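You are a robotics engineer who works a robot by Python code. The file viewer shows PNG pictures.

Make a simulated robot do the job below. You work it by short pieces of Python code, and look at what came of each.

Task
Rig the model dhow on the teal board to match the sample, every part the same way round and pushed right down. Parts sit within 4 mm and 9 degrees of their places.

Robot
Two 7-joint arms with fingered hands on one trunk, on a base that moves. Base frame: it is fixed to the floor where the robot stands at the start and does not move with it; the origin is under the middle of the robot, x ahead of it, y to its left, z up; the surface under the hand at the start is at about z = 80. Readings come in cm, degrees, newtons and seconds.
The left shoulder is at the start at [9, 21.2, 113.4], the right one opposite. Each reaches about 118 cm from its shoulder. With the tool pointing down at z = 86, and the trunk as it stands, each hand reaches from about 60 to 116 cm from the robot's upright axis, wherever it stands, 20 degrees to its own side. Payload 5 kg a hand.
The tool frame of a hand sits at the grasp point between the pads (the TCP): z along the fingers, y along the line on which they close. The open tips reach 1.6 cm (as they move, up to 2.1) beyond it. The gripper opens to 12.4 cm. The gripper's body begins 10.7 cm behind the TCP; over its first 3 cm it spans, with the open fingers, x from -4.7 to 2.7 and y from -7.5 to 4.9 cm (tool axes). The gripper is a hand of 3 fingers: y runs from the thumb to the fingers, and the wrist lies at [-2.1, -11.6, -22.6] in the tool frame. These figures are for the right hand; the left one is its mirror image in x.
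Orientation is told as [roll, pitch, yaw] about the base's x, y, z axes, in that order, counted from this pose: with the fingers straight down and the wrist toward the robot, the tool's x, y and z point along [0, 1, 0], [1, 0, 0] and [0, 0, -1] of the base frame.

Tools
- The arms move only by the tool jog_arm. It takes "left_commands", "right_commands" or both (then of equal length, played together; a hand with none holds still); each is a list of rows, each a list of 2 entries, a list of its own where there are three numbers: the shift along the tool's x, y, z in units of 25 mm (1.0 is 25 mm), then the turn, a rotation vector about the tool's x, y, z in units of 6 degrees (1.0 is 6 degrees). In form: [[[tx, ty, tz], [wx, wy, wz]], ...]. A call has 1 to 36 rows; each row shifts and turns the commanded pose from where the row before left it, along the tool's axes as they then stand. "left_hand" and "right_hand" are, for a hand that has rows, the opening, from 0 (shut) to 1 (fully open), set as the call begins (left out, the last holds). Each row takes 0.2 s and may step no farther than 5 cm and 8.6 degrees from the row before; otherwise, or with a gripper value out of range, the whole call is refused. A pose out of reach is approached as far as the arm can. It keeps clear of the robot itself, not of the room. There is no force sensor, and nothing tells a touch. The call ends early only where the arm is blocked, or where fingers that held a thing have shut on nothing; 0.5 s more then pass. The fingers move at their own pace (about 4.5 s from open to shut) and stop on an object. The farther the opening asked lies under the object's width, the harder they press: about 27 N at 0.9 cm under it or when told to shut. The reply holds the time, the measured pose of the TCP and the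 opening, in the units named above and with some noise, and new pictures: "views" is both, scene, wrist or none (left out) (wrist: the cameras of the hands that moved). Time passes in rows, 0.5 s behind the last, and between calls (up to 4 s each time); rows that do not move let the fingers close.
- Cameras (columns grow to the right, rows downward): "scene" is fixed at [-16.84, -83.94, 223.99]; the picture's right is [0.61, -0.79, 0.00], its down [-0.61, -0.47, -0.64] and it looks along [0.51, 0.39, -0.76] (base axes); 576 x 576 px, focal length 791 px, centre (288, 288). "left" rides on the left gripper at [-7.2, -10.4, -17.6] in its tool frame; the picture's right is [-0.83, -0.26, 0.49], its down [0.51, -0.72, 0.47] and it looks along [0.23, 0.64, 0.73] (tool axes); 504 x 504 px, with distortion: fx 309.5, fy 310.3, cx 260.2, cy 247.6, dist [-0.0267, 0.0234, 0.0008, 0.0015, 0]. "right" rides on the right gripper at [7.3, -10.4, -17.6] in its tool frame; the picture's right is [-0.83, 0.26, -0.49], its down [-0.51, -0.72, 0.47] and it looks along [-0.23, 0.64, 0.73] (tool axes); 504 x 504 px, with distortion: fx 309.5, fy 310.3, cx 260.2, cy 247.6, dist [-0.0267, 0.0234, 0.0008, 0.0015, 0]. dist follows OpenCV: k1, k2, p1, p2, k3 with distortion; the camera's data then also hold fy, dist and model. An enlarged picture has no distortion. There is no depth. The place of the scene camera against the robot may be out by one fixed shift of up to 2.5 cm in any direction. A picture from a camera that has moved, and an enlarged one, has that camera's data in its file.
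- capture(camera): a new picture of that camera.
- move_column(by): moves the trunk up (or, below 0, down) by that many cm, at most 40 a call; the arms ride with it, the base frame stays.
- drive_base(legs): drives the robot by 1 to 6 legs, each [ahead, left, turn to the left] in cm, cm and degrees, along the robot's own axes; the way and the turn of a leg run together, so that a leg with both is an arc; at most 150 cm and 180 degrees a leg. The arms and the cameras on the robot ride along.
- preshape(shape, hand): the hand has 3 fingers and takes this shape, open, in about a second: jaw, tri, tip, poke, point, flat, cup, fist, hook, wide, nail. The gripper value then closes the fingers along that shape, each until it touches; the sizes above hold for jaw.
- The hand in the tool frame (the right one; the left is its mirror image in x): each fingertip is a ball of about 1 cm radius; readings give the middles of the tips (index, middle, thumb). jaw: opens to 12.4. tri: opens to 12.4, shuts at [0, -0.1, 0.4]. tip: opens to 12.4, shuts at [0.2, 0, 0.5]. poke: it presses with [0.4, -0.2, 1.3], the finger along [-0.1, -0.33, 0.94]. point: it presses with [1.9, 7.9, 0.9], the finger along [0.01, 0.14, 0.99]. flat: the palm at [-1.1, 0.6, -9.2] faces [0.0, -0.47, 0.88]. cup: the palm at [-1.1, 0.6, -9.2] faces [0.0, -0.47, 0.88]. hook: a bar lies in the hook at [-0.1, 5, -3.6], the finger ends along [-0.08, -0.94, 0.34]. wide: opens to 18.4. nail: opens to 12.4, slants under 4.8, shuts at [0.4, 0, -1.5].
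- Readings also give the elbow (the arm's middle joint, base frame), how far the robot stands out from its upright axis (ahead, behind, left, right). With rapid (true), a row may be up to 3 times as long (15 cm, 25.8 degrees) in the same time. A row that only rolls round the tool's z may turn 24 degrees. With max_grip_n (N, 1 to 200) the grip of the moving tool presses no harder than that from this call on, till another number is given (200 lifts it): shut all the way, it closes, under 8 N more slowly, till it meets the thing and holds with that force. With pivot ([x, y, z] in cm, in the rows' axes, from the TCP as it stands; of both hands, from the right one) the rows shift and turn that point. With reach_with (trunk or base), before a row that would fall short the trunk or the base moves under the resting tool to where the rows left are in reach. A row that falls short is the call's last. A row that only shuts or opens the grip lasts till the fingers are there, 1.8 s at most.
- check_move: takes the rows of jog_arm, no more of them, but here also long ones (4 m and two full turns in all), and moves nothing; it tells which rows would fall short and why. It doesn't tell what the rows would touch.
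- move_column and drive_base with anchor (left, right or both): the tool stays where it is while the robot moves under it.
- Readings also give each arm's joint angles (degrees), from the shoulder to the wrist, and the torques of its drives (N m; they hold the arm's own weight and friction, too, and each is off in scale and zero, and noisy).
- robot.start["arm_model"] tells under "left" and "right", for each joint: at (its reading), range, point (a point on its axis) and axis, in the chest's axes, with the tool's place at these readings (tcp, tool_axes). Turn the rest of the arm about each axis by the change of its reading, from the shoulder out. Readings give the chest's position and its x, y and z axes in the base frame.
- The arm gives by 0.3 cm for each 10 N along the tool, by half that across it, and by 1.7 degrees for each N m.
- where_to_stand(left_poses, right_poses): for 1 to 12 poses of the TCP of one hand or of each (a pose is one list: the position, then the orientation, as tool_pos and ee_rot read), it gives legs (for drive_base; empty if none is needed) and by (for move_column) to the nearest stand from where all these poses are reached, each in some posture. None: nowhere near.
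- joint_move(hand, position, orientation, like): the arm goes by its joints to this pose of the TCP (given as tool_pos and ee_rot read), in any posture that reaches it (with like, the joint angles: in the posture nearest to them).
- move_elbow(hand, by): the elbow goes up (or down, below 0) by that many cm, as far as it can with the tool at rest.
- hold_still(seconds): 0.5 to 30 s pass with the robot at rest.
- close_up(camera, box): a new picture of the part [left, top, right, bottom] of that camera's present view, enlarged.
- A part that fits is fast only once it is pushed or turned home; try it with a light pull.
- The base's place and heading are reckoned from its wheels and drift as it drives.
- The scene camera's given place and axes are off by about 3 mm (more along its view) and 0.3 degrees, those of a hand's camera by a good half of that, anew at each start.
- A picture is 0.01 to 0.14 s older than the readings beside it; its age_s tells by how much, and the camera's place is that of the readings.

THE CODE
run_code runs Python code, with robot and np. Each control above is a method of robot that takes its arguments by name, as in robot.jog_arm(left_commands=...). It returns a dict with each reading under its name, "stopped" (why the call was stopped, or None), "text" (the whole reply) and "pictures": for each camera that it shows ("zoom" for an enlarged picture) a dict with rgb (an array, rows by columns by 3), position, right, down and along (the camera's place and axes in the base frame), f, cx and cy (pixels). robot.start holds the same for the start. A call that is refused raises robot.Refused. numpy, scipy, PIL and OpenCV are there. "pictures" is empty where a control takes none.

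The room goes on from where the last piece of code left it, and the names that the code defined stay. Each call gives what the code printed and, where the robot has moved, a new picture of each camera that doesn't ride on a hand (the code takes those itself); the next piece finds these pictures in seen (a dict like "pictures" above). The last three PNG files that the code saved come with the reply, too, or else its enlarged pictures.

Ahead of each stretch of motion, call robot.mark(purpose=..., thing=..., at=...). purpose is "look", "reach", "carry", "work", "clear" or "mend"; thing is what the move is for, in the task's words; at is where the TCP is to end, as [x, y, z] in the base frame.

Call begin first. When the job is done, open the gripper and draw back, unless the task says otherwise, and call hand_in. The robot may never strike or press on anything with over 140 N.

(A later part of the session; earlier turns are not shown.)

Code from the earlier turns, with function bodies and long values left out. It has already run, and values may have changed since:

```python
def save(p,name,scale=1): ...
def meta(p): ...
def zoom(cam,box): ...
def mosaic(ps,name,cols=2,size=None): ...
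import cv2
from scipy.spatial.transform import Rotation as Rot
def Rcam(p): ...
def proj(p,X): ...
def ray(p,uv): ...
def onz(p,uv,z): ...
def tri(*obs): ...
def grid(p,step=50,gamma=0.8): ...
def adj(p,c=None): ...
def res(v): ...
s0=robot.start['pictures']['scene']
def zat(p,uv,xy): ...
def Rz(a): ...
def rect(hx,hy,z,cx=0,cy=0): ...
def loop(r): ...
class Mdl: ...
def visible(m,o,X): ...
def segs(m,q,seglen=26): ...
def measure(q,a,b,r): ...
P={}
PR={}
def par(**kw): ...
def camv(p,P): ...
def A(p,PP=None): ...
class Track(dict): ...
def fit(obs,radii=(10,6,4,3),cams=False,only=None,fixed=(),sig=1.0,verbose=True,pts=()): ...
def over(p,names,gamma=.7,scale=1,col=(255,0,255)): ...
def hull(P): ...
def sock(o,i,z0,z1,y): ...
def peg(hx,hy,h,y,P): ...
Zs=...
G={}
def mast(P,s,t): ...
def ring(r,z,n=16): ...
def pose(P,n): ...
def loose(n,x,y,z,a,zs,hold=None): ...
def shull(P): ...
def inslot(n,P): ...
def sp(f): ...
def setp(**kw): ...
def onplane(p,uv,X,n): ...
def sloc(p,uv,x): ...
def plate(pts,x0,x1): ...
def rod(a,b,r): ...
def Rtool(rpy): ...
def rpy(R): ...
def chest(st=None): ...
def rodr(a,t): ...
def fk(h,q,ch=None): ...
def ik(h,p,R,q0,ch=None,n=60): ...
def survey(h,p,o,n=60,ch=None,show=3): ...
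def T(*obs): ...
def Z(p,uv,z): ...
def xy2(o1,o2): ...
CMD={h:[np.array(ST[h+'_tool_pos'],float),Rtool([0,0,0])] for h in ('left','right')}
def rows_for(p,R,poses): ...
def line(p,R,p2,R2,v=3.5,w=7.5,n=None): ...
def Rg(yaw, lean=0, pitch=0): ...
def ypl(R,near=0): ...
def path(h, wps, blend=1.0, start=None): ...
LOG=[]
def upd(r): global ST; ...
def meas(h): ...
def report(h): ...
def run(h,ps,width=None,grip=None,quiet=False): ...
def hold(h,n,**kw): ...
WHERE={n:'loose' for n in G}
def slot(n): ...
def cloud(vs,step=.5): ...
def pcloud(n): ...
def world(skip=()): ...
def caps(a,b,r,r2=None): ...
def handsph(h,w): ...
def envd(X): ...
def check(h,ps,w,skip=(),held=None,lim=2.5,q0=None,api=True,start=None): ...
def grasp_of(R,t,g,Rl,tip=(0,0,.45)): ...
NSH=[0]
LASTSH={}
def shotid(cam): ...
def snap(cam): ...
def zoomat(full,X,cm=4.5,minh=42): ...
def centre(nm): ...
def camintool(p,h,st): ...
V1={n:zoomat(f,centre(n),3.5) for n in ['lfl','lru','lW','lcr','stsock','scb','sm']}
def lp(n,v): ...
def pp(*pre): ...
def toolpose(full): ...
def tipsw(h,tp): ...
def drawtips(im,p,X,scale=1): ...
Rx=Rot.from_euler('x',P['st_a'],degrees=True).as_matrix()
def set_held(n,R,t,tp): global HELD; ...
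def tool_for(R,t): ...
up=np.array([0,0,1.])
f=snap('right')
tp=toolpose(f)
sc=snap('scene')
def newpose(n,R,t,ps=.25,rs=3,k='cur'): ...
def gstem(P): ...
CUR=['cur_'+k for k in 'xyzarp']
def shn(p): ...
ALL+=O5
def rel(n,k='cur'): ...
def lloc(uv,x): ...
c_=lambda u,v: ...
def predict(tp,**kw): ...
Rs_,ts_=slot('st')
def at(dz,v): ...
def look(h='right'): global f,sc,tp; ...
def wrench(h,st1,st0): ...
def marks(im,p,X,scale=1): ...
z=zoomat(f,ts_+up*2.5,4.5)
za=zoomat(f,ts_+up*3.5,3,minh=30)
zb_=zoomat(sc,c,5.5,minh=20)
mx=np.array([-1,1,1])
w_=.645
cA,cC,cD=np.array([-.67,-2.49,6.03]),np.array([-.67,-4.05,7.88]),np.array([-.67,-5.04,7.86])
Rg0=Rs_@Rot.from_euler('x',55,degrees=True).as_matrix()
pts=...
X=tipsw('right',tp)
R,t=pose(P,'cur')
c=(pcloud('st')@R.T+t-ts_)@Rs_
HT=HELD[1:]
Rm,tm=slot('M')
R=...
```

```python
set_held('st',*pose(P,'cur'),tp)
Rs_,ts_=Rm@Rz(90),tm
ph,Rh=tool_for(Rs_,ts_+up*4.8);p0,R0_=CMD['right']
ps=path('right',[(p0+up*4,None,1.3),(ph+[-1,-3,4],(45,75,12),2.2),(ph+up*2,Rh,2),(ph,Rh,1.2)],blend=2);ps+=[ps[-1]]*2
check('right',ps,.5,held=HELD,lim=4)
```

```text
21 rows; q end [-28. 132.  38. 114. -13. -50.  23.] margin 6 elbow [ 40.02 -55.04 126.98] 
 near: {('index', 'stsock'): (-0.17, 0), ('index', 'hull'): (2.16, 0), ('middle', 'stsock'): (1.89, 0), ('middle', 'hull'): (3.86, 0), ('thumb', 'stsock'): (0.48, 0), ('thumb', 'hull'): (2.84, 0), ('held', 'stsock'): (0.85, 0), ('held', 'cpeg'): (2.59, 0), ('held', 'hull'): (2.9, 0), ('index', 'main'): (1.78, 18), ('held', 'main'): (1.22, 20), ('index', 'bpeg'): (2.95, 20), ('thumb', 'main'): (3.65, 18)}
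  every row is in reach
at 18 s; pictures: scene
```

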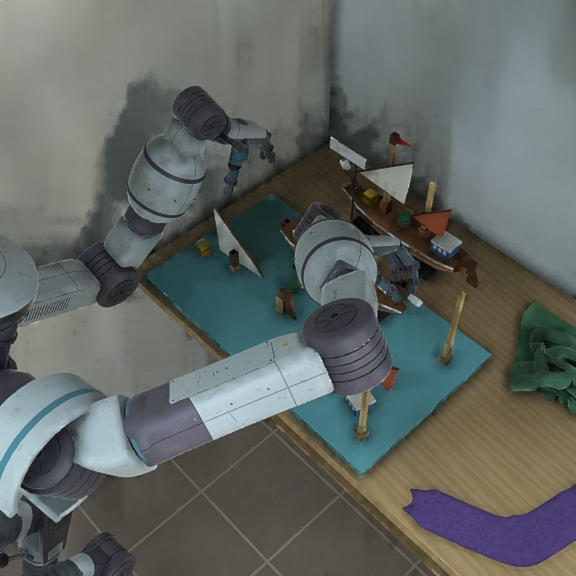

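```python
robot.mark(purpose='mend',thing='stem post',at=(ph-up*2.4).tolist())
run('right',ps)
def shotid(cam):
    key=(cam,len(LOG))
    if key not in LASTSH:
        NSH[0]+=1;s=f'sh{NSH[0]}';LASTSH[key]=s;par(**{f'{s}_{i}':(0,.08 if i<3 else .08) for i in range(6)})
    return LASTSH[key]
look();predict(tp)
def rel(k='cur'):
    R,t=pose(P,k);print('in slot frame',Rs_.T@(t-ts_),'rot',np.degrees(Rot.from_matrix(Rs_.T@R).as_rotvec()))
rel()
z=zoomat(f,ts_+up*4,4.5);zs=zoomat(sc,ts_+up*6,7,minh=30)
mosaic([over(z,['cur','main','bpeg'],scale=1.5,gamma=.55),over(zs,['cur','main','cpeg'],scale=1.3)],'a.png')
```

```text
t=22.7 stop=None pos [ 88.52 -27.78  97.65] err [-0.1  -0.16  0.14] rot err [ 0.1  -0.06 -0.07] w 0.64 
   q [-30.0, 130.3, 41.3, 114.4, -12.4, -49.2, 19.2] elbow [39.69, -56.25, 125.65] chest [7.39, 0.02, 114.58] 
   tips [[0.73, 0.36, 0.25], [-1.44, 1.33, 0.37], [-0.06, -1.19, 0.21]] tq [24.53, 6.41, 10.11, -2.69, -1.09, -1.3, -0.12]
tool - cmd [-0.07 -0.14  0.07] [ 0.13  0.03 -0.17]
in slot frame [-0.14  0.04  4.87] rot [ 0.05 -0.12 -0.17]
at 23 s; pictures: scene, a.png
```

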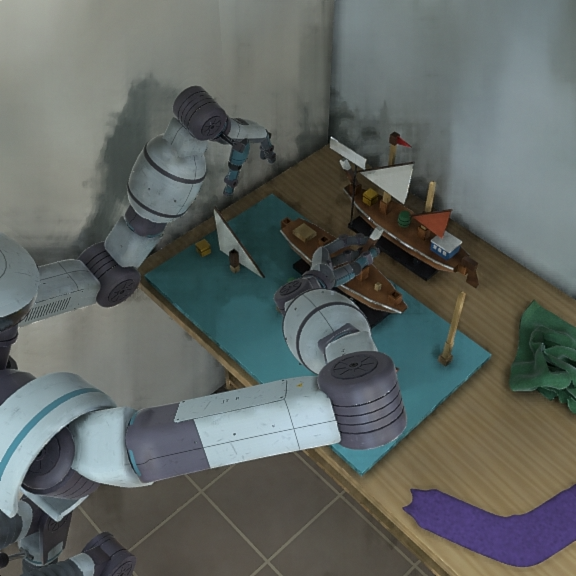

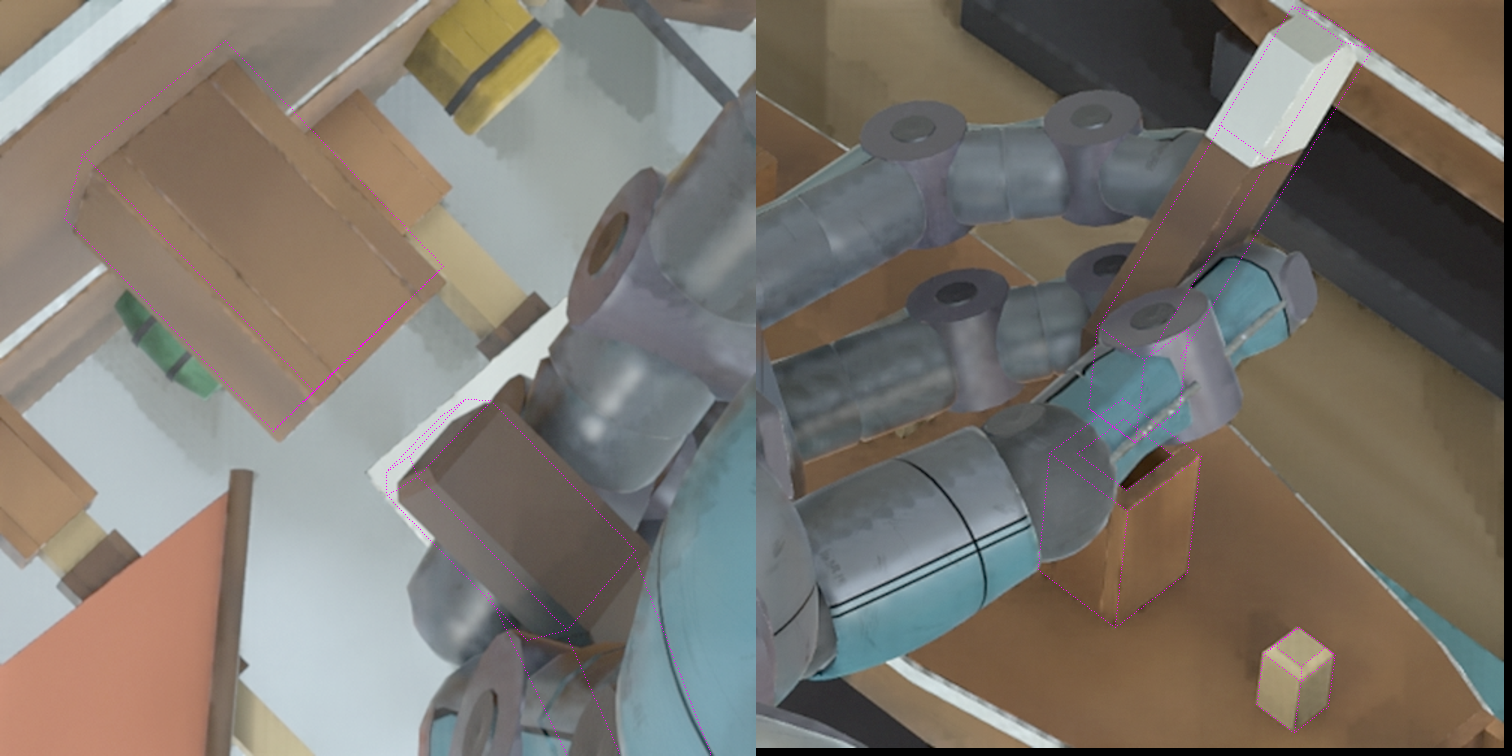

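```python
def hp(v): return lambda P:hull(P)[0]@np.array(v(P) if callable(v) else v,float)+hull(P)[1]
for k in P:
    if k.startswith('sh'): PR[k]=(0,.08)
V2={n:zoomat(f,centre(n),4) for n in ['cpeg','bpeg','miz','stsock','lba','scb']}
pts=[(hp([-1.09,1.09,0]),z,(232/1.5,58/1.5)),(hp([-1.09,1.09,3.59]),z,(445/1.5,283/1.5)),(hp([1.09,-1.09,3.59]),z,(279/1.5,441/1.5))]*8
fit(ALL,pts=pts,radii=(4,),cams=True,verbose=False)
mosaic([over(p,[n]) for n,p in V2.items() if p is not None],'b.png',cols=3)
print([n for n,p in V2.items() if p is not None])
za=zoomat(f,ts_+up*5.2,3,minh=30);zb_=zoomat(sc,pose(P,'cur')[1]+[1,0,4],5.5,minh=20)
mosaic([grid(za,gamma=.5),grid(zb_,gamma=.6)],'a.png')
```

```text
['cpeg', 'bpeg', 'miz', 'stsock', 'scb']
at 23 s; pictures: b.png, a.png
```

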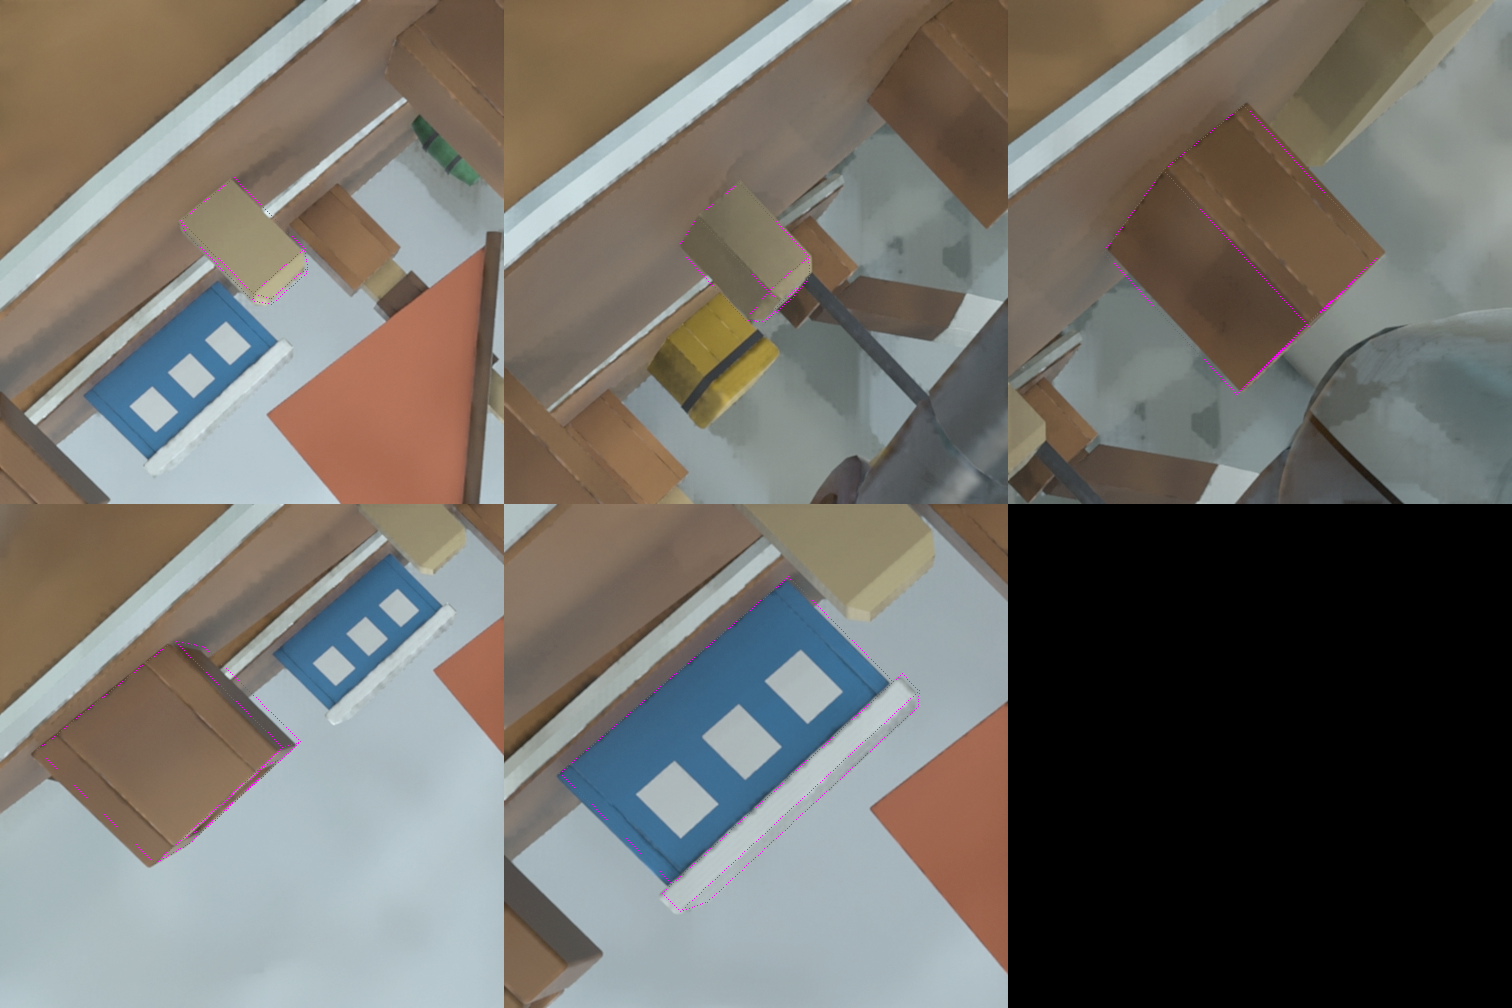

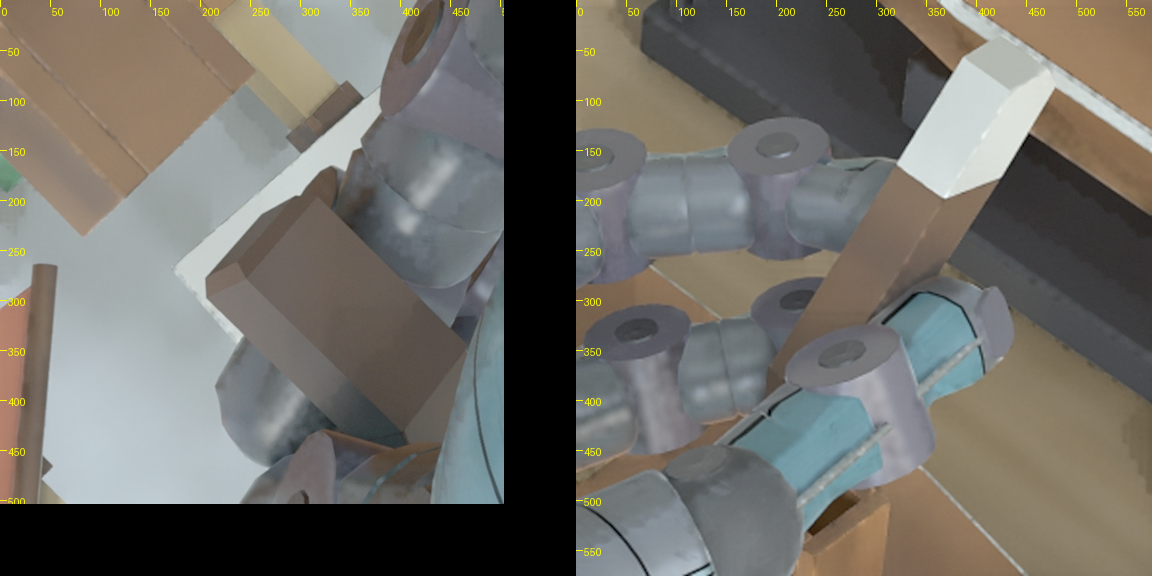

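```python
ALL+=[('main',z)]+[(n,p) for n,p in V2.items() if p is not None]
fit(ALL,radii=(10,6,4,3),cams=True,verbose=False);pp('h','deck','zb','right',z['shot'],'y_','sH','mH')
par(cAy=(-2.49,.1),cAz=(6.03,.1),cBy=(-4,.1),cBz=(5.6,.1),cCy=(-4.05,.1),cCz=(7.88,.1),cDy=(-5.04,.1),cDz=(7.86,.1),cEy=(-5.3,.1),cEz=(7.2,.1),cW=(.7,.05))
cp=lambda k,s:(lambda P:[s*P['cW'],P[f'c{k}y'],P[f'c{k}z']])
pts0=[(lp('lst',cp(k,s)),Zs['stem'],uv) for k,s,uv in [('A',-1,(333,228)),('B',-1,(387,201)),('C',-1,(394,128)),('D',-1,(431,103)),('E',-1,(439,117)),('A',1,(288,193)),('C',1,(351,94)),('D',1,(386,68))]]
fit([],pts=pts0,radii=(3,),only=[k for k in P if k[0]=='c' and k[1] in 'ABCDEW'])
predict(tp)
pts=[(lp('cur',v),za,uv) for v,uv in [([-w_,w_,.25],(245,281)),([w_,w_,.25],(317,198)),([-w_,w_,2.65],(403,433)),([-w_,-w_,.25],(207,301))]]+[(lp('cur',cp(k,s)),zb_,uv) for k,s,uv in [('A',-1,(369,198)),('B',-1,(425,176)),('C',-1,(435,92)),('D',-1,(473,69)),('E',-1,(480,87)),('A',1,(321,163)),('C',1,(388,58)),('D',1,(426,35))]]
fit([],pts=pts,radii=(3,3),only=CUR);rel()
print([np.round(proj(A(p),fn(P))[0]-uv,1) for fn,p,uv in pts])
X=tipsw('right',tp);R,t=pose(P,'cur');print('tips in part frame',(X-t)@R)
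mosaic([over(z,['cur','main','bpeg'],scale=1.5,gamma=.55),over(zs,['cur','main','cpeg'],scale=1.3)],'a.png')
```

```text
right0=-0.04 right1=0.10 right2=0.11 right3=-0.13 right4=0.19 right5=-0.18 hx=86.85 hy=-27.21 ha=-9.37 deck=89.79 zb=81.60 sH=3.59 y_miz=11.98 y_pl=18.48 y_bar=5.99 y_cr=-4.99 y_st=-9.99 y_ru=24.56 mH=3.18 sh9_0=-0.03 sh9_1=-0.05 sh9_2=-0.04 sh9_3=-0.01 sh9_4=0.02 sh9_5=0.05
n 16 med 0.48 cAy=-2.49(0.03) cAz=6.04(0.04) cBy=-4.02(0.04) cBz=5.62(0.05) cCy=-4.06(0.03) cCz=7.88(0.04) cDy=-5.05(0.03) cDz=7.86(0.04) cEy=-5.33(0.04) cEz=7.20(0.05) cW=0.61(0.01)
n 24 med 0.66 cur_a=77.81(0.42) cur_p=1.45(0.73) cur_r=-1.83(0.33) cur_x=86.44(0.04) cur_y=-27.28(0.01) cur_z=13.03(0.01)
in slot frame [-0.1   0.37  4.94] rot [ 1.08  2.07 -2.75]
[array([ 0.9, -0.9]), array([-0.1,  1.3]), array([-1.4, -1.2]), array([1.1, 0.8]), array([-0.5,  1.8]), array([-0.2,  2.7]), array([ 0. , -1.5]), array([-0.8, -1.6]), array([ 0.3, -0.8]), array([1.5, 2.8]), array([ 0.6, -1.3]), array([-0.2, -1.1])]
tips in part frame [[-0.06 -2.43  2.19]
 [ 1.4  -2.84  4.02]
 [-1.28 -2.02  3.37]]
at 23 s; pictures: a.png
```

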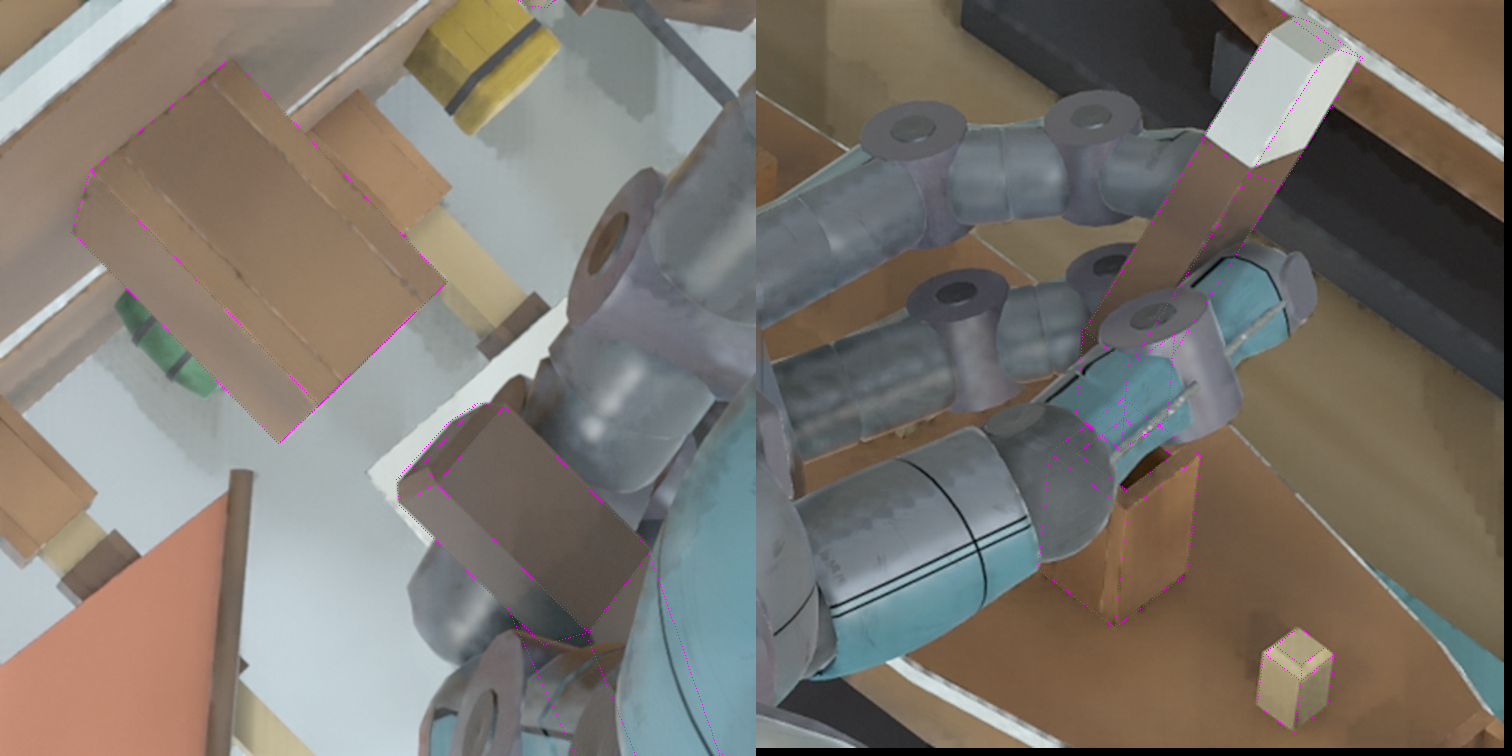

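```python
par(fcw=(.22,.05),sw=(.645,.01),sKy=(-.8,.2),sKz=(2.3,.2),pw=(.62,.03))
def side(pl,w): return [np.array([[s*w,y,z] for y,z in pl],float) for s in(-1,1)]
def gstem(P):
    w=P['sw'];c=[(P[f'c{k}y'],P[f'c{k}z']) for k in 'ACDEB']
    return Mdl().prism(rect(w-P['fcw'],w-P['fcw'],0),rect(w,w,P['fc']),rect(w,w,P['st_h'])).prism(*side(c,P['cW'])).prism(*side([(w,P['st_h']),c[0],c[4],(P['sKy'],P['sKz'])],P['pw']))
G['st']=gstem
R,t=pose(P,'cur');zk=zoomat(sc,t+up*3,2,minh=8)
mosaic([grid(zk,gamma=.5),over(zk,['cur','main'],gamma=.5),over(Zs['stem'],['lst'],gamma=.5),over(V1['lst'],['lst'],gamma=.5)],'a.png')
```

```text
at 23 s; pictures: a.png
```

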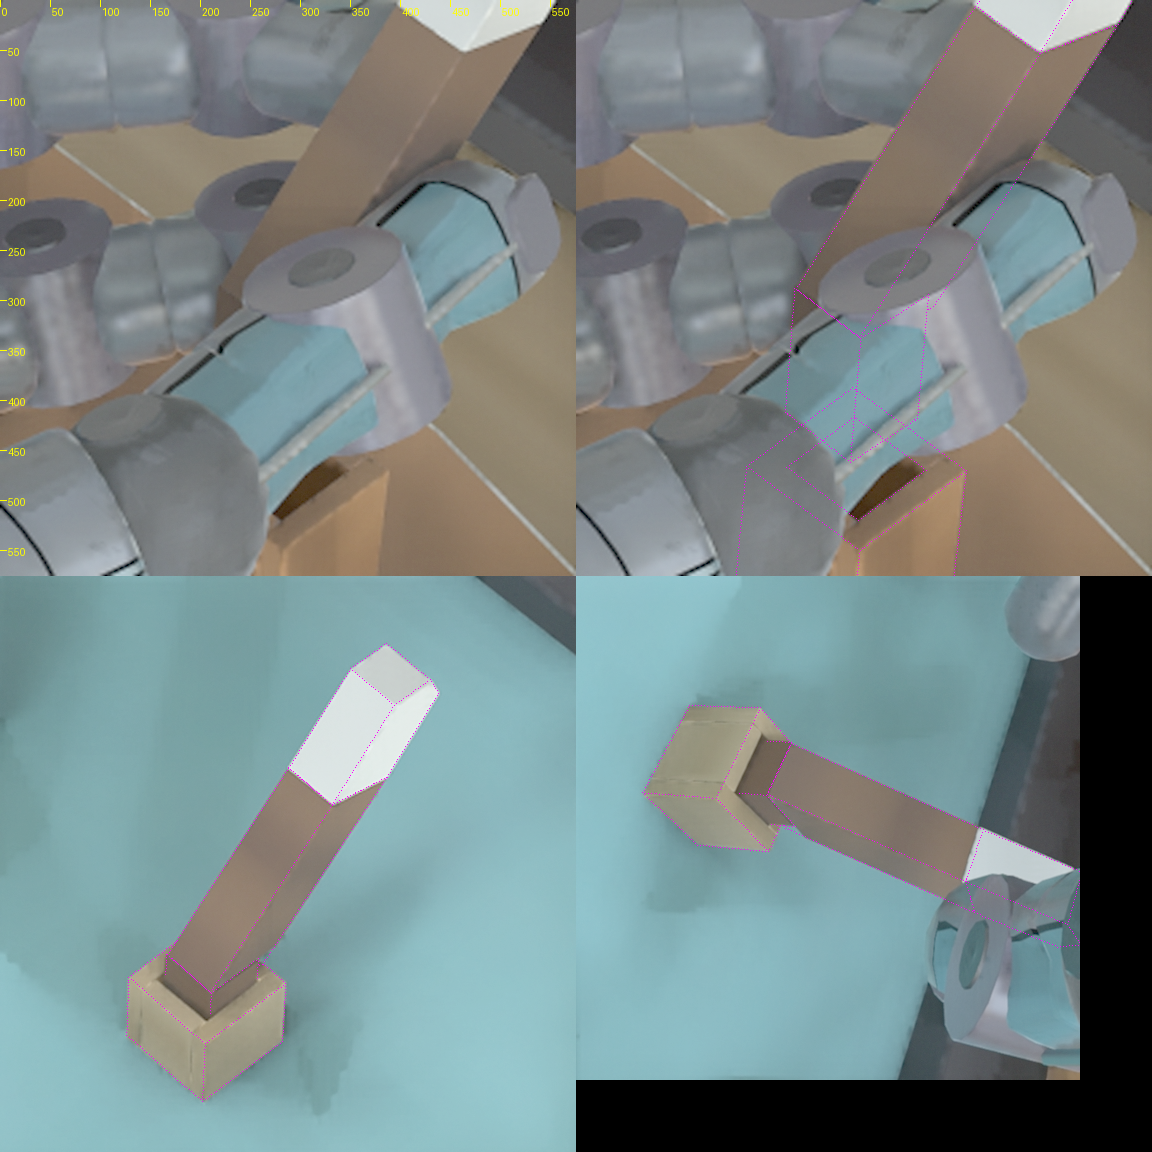

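```python
pts.append((lp('cur',[w_,w_,2.65]),zk,(221,289)))
fit([],pts=pts,radii=(3,3),only=CUR);rel()
def adopt(n,h='right'):
    global HT
    R,t=pose(P,'cur');set_held(n,R,t,CMD[h]);q=A(f);HT=(Rcam(q)@R,Rcam(q)@(t-q['position']))
def predict(**kw):
    q=A(f);newpose(HELD[0],Rcam(q).T@HT[0],Rcam(q).T@HT[1]+q['position'],**kw)
adopt('st')
ps=path('right',[at(4.2,.6),at(3.65,.4)],blend=1);ps+=[ps[-1]]
run('right',ps)
look();z=zoomat(f,ts_+up*3.5,4.5);zs=zoomat(sc,ts_+up*5.5,7,minh=30)
fit([('main',z)]+[(n,zoomat(f,centre(n),4)) for n in ['cpeg','bpeg','stsock','miz']],radii=(10,6,3),cams=True,only=shn(z));predict();rel()
mosaic([over(z,['cur','main','bpeg'],scale=1.5,gamma=.55),over(zs,['cur','main','cpeg'],scale=1.3)],'a.png')
```

```text
n 26 med 0.68 cur_a=77.86(0.39) cur_p=1.26(0.67) cur_r=-1.74(0.32) cur_x=86.45(0.04) cur_y=-27.28(0.01) cur_z=13.04(0.01)
in slot frame [-0.1   0.36  4.94] rot [ 0.91  1.94 -2.7 ]
STOPPED clock: 23.6
left_tool_pos: [85.57, 3.88, 105.32]
left_ee_rot: [-0.1, 0.0, 0.0]
left_width: 12.34
left_shape: jaw
left_fingertips: [[-1.02, 7.02, 0.4], [1.66, 7.08, 0.52], [0.0, -7.24, 0.18]]
left_joint angles: [92.4, -2.7, -15.7, 93.6, 3.6, -115.2, 17.1]
left_joint torques: [48.72, 2.84, 4.83, 8.16, -0.9, 1.68, -0.25]
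left_elbow: [51.49, 17.8, 91.28]
right_tool_pos: [88.82, -27.62, 96.44]
right_ee_rot: [-92.6, 16.0, 65.7]
right_width: 0.0
right_shape: jaw
right_fingertips: [[0.92, 0.54, 0.54], [-1.6, 0.74, 0.51], [-0.05, -0.81, 0.35]]
right_joint angles: [-32.7, 128.6, 42.6, 113.4, -18.7, -46.6, 22.7]
right_joint torques: [23.96, 5.42, 10.4, -2.34, -1.09, -1.36, -0.07]
right_elbow: [39.34, -57.36, 123.78]
right joints allow a turn about the tool's z of: [130.0, -140.0]
trunk travel left (down, up): [-32.6, 23.8]
robot x, y, heading: [-0.11, 0.23, -0.3]
stands out: [95.1, 28.9, 28.1, 66.7]
chest position: [7.39, 0.02, 114.57]
chest axes: [[0.8314, 0.0, -0.5557], [0.0, 1.0, 0.0], [0.5557, 0.0, 0.8314]]
stopped in row 3 (right hand): the held thing left the tool; the commanded pose is now the measured one
t=23.6 stop=stopped in row 3 (right hand): the held thing left the tool; the commanded pose is now the measured one pos [ 88.82 -27.62  96.44] err [-0.13 -0.05  0.19] rot err [-0.08  0.08  0.01] w 0.0 
   q [-32.7, 128.6, 42.6, 113.4, -18.7, -46.6, 22.7] elbow [39.34, -57.36, 123.78] chest [7.39, 0.02, 114.57] 
   tips [[0.92, 0.54, 0.54], [-1.6, 0.74, 0.51], [-0.05, -0.81, 0.35]] tq [23.96, 5.42, 10.4, -2.34, -1.09, -1.36, -0.07]
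tool - cmd [-0.11 -0.09  0.2 ] [-0.1   0.05  0.06]
n 143 med 0.32 
in slot frame [-0.02  0.05  3.8 ] rot [-0.01  0.15  0.19]
at 24 s; pictures: scene, a.png
```

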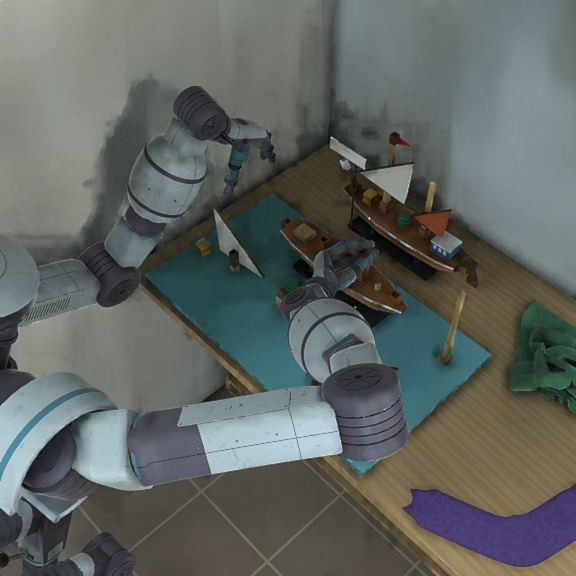

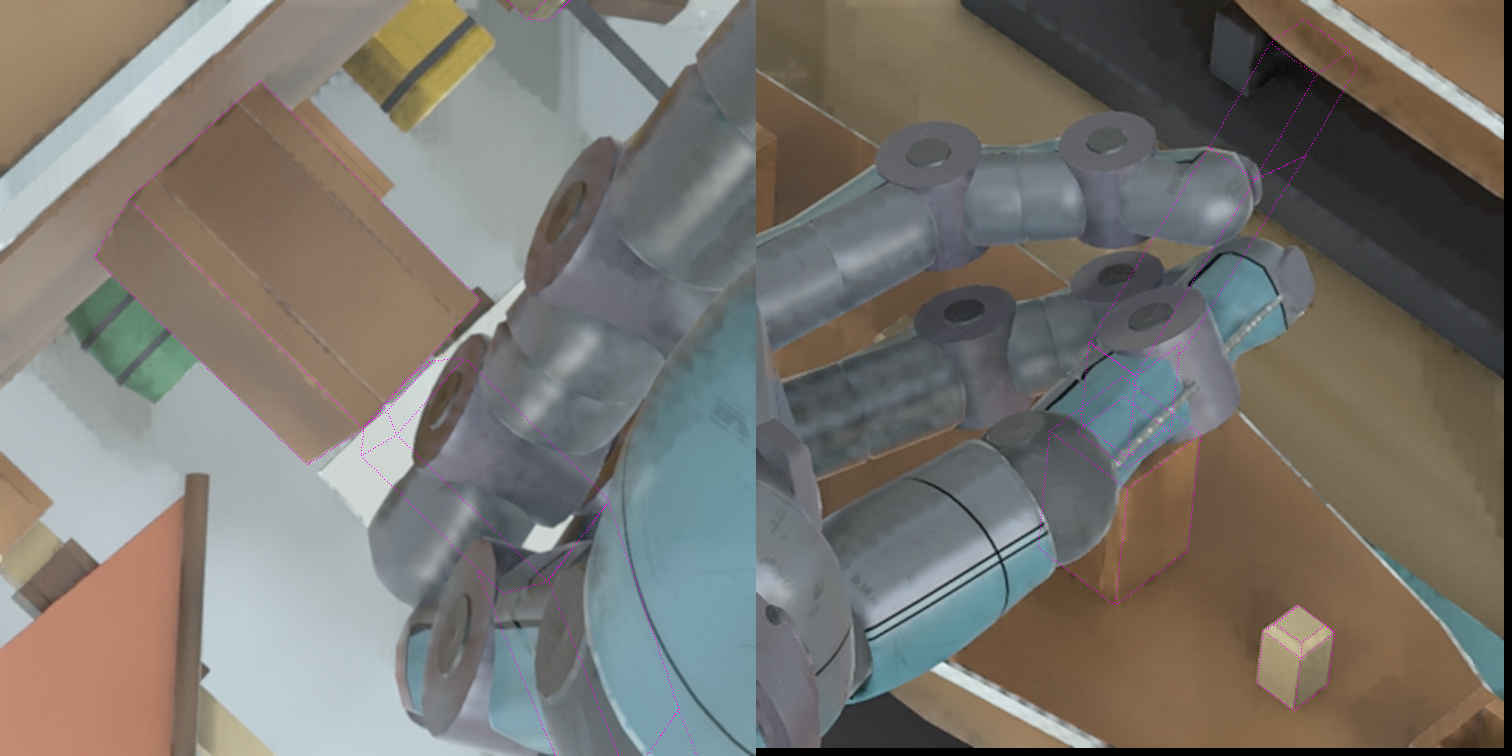

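```python
WHERE['st']='hand'
sc=snap('scene');fl=snap('left');fr=snap('right')
mosaic([grid(zoom('scene',b),gamma=.7) for b in ([130,130,360,360],[320,130,550,360],[130,320,360,550],[320,300,576,556])],'a.png')
mosaic([grid(fl,gamma=.6).resize((756,756)),grid(fr,gamma=.6).resize((756,756))],'b.png')
```

```text
at 24 s; pictures: a.png, b.png
```

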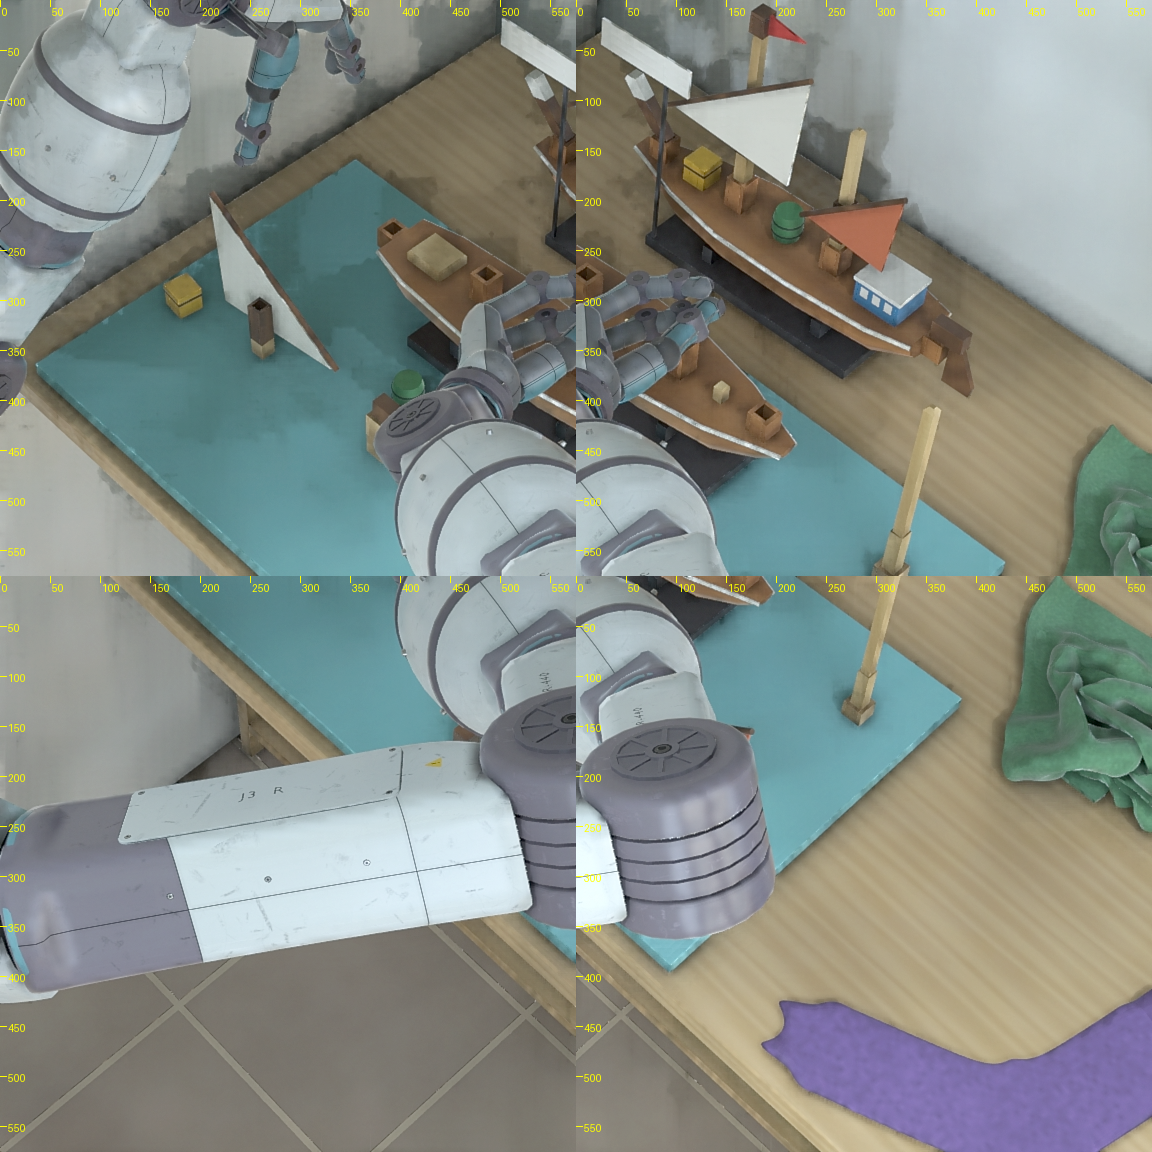

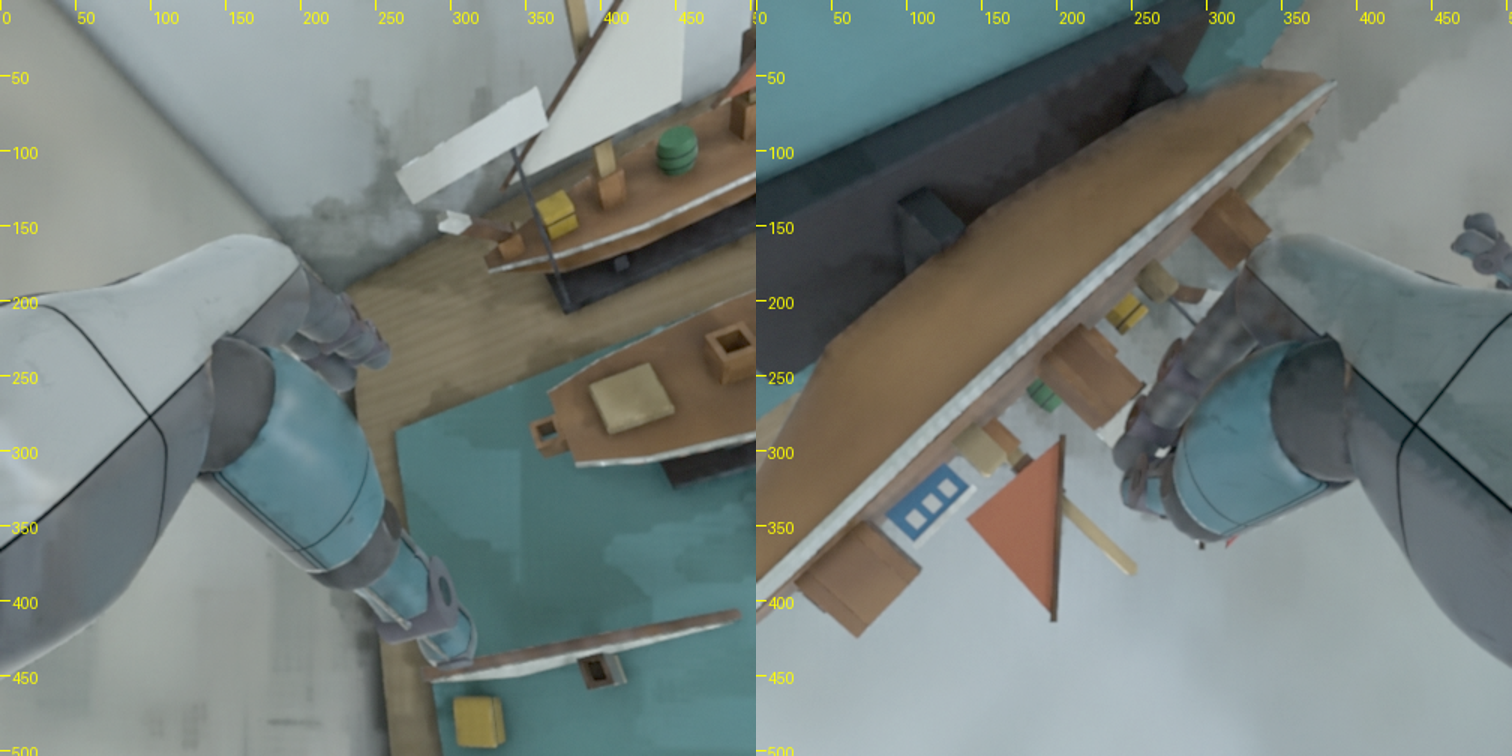

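```python
d=cv2.GaussianBlur(abs(sc['rgb'].astype(float)-s0['rgb']).max(2),(0,0),1)
mosaic([grid(zoom('scene',b),gamma=.6) for b in ([270,225,390,345],[0,346,230,576],[0,180,200,380])]+[np.dstack([np.clip(d*5,0,255).astype(np.uint8)]*3)],'a.png')
```

```text
at 24 s; pictures: a.png
```

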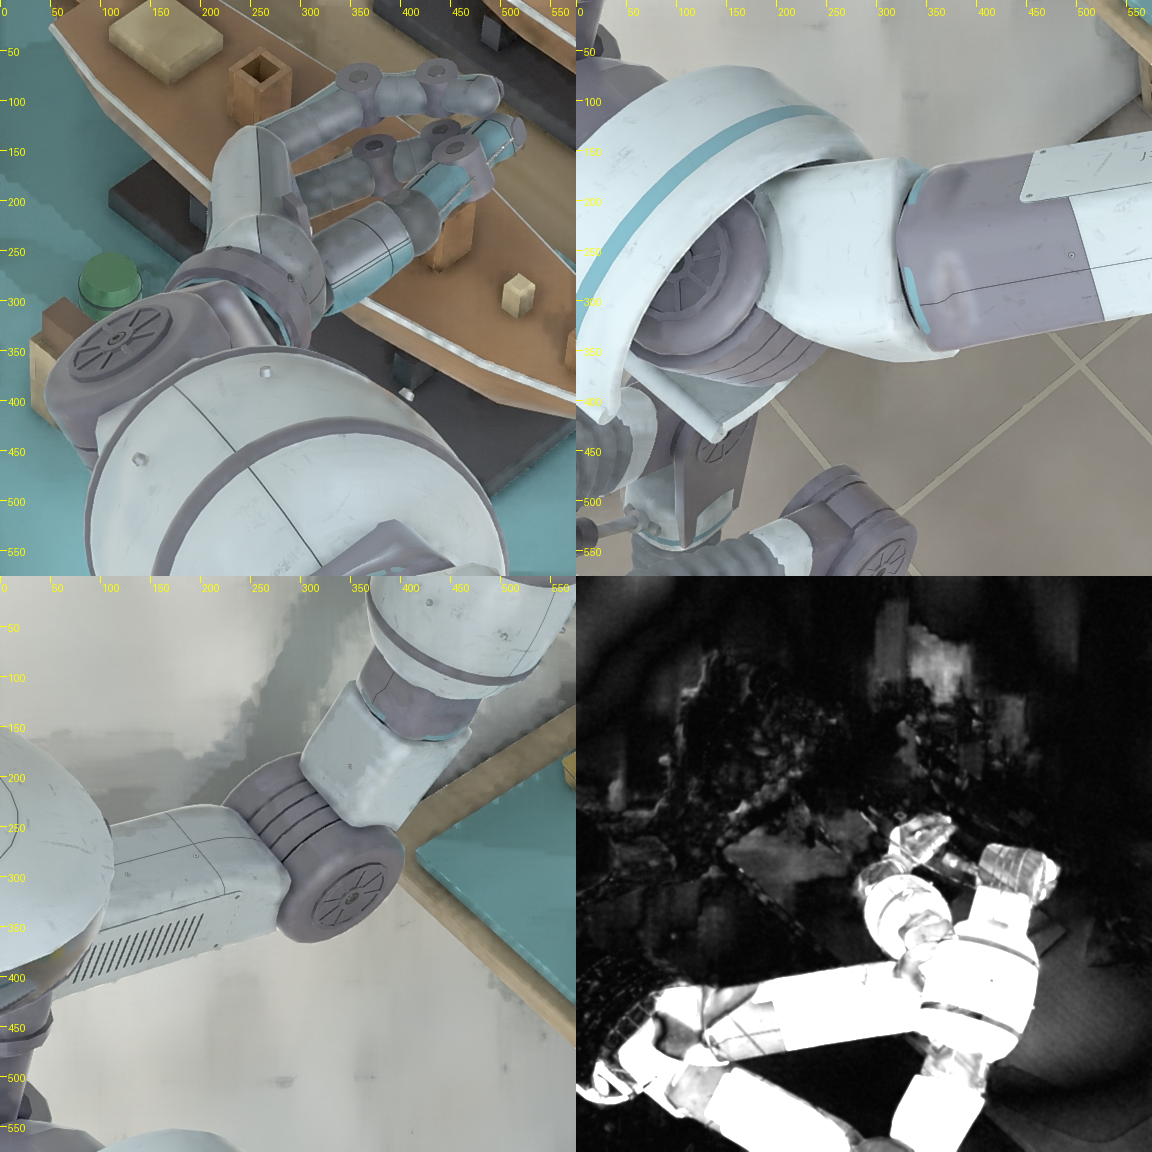

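```python
mosaic([grid(zoom(c,b),gamma=.55) for c,b in (('right',[230,200,420,390]),('right',[0,170,130,300]),('right',[200,0,400,200]),('left',[384,130,504,250]))],'a.png')
print(robot.capture(camera='scene'))
```

```text
{'stopped': None, 'text': 'taken', 'taken': '', 'pictures': {'scene': {'position': array([-16.84, -83.94, 223.99]), 'right': array([ 0.61, -0.79,  0.  ]), 'down': array([-0.61, -0.47, -0.64]), 'along': array([ 0.51,  0.39, -0.76]), 'f': 791.3, 'cx': 288.0, 'cy': 288.0, 'age_s': 0.077, 'rgb': array([[[195, 196, 184],
        [187, 189, 177],
        [166, 169, 158],
        ...,
        [ 97, 107, 102],
        [ 94, 105,  99],
        [ 93, 103,  98]],

       [[167, 170, 158],
        [164, 168, 157],
        [164, 167, 157],
        ...,
        [ 96, 106, 102],
        [ 94, 104, 100],
        [ 95, 105, 101]],

       [[164, 167, 156],
        [164, 168, 157],
        [164, 167, 157],
        ...,
        [ 95, 105, 101],
        [ 94, 104, 100],
        [ 94, 105, 101]],

       ...,

       [[ 95,  90,  81],
        [ 93,  88,  80],
        [ 93,  88,  79],
        ...,
        [149, 132,  94],
        [150, 132,  94],
        [148, 129,  91]],

       [[ 94,  90,  82],
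        [ 95,  90,  82],
        [ 92,  88,  79],
        ...,
        [154, 137,  99],
        [151, 133,  96],
        [150, 131,  94]],

       [[ 43,  40,  32],
        [ 92,  89,  80],
        [ 93,  89,  80],
        ...,
        [158, 141, 104],
        [156, 137, 101],
        [153, 134,  97]]], shape=(576, 576, 3), dtype=uint8)}}}
at 24 s; pictures: a.png
```

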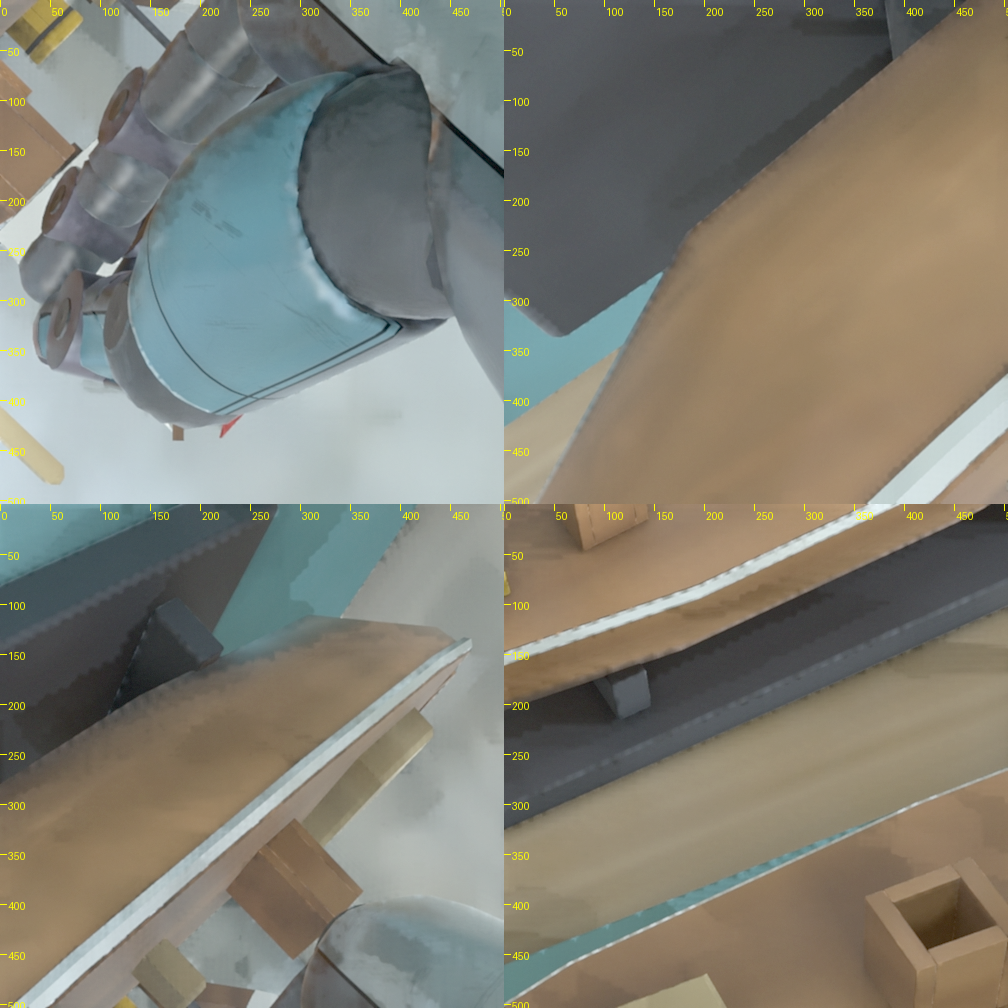

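```python
CMD['right']=[(tp[0]+meas('right')[0])/2,tp[1]]
p0,R0_=CMD['right']
ps=path('right',[(p0+[-1,-1,7],(60,80,12),3),([90,-40,113],(0,0,0),3.5)],blend=2.5)
check('right',ps,3,lim=4,api=False)
robot.mark(purpose='look',thing='fallen stem post',at=ps[-1][0].tolist())
run('right',ps,width=5)
look()
mosaic([grid(f,gamma=.6).resize((756,756)),grid(zoom('scene',[220,200,480,460])).resize((756,756))],'a.png')
```

```text
19 rows; q end [-15. 132.  50.  79. 102. -55.  26.] margin 8 elbow [ 36.   -54.89 134.38] 
 near: {('index', 'main'): (1.65, 0), ('index', 'bpeg'): (2.16, 0), ('index', 'hull'): (3.85, 0), ('middle', 'main'): (3.92, 0), ('thumb', 'main'): (3.61, 0)}
t=27.9 stop=None pos [ 89.86 -40.18 113.06] err [-0.14 -0.18  0.06] rot err [ 0.4  0.1 -0.1] w 4.98 
   q [-16.7, 130.8, 54.1, 78.4, 100.0, -57.2, 25.8] elbow [36.12, -55.65, 132.72] chest [7.38, 0.02, 114.55] 
   tips [[0.85, 3.4, 0.42], [-1.6, 3.45, 0.53], [-0.02, -3.47, 0.29]] tq [26.28, 13.29, 10.24, -7.39, -0.59, 2.08, -0.01]
tool - cmd [-0.03  0.01 -0.04] [0.42 0.13 0.08]
at 28 s; pictures: scene, a.png
```

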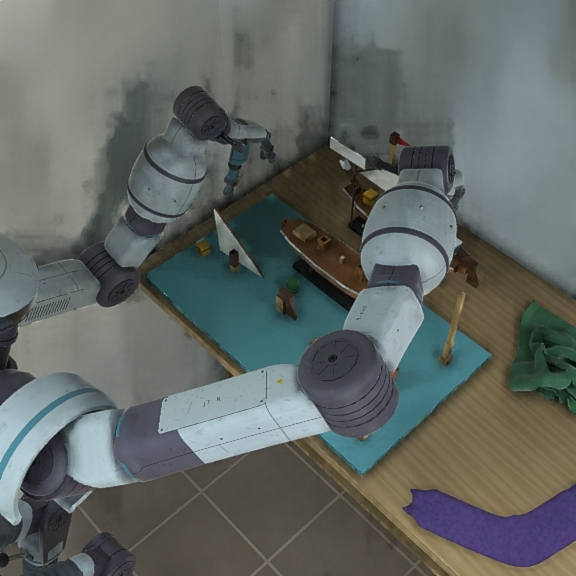

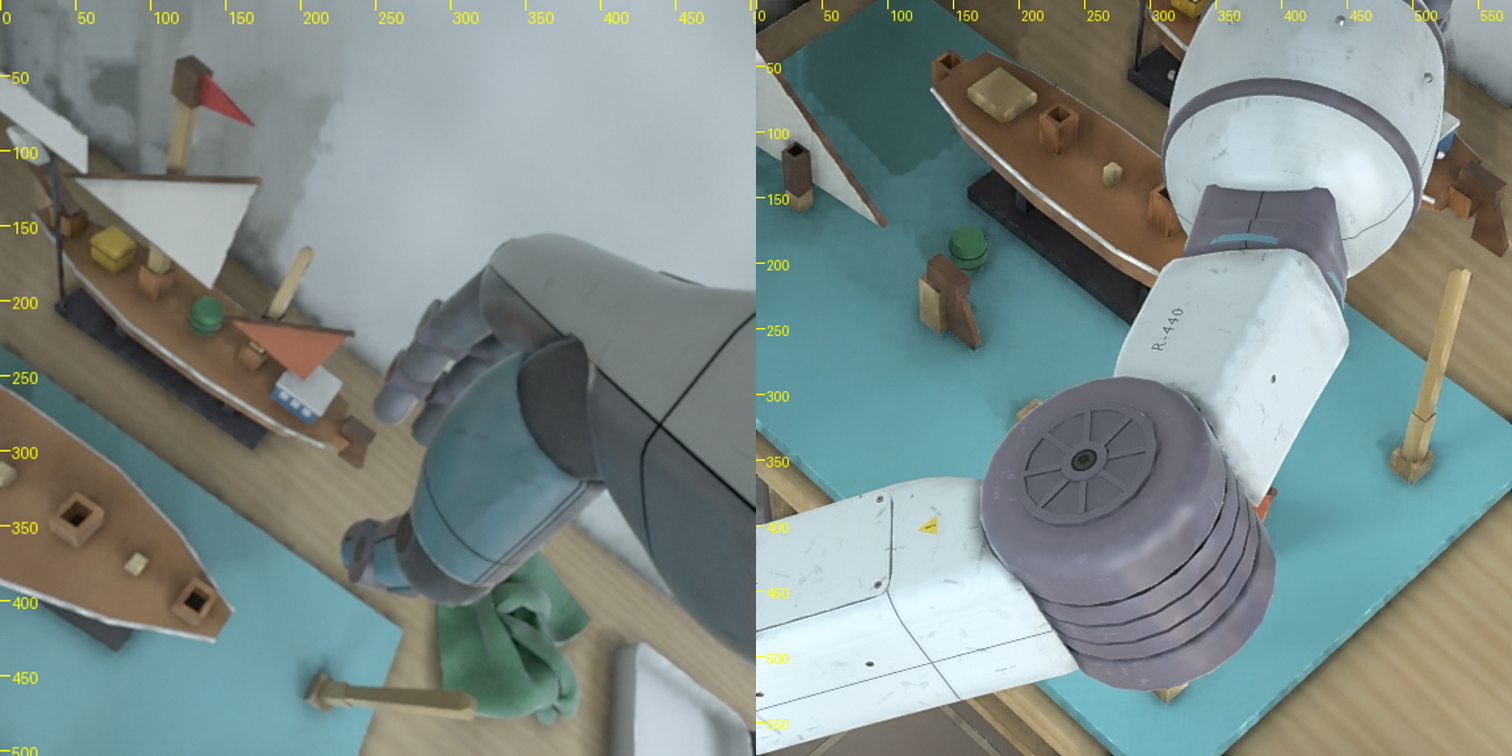

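```python
mosaic([grid(zoom(c,b),gamma=.55) for c,b in (('right',[0,120,260,380]),('right',[250,300,454,504]),('scene',[90,376,290,576]),('scene',[270,376,470,576]))],'a.png')
mosaic([grid(zoom(c,b),gamma=.55) for c,b in (('right',[0,250,170,420]),('scene',[0,420,156,576]),('scene',[420,280,576,436]),('scene',[420,420,576,576]))],'b.png')
```

```text
at 28 s; pictures: a.png, b.png
```

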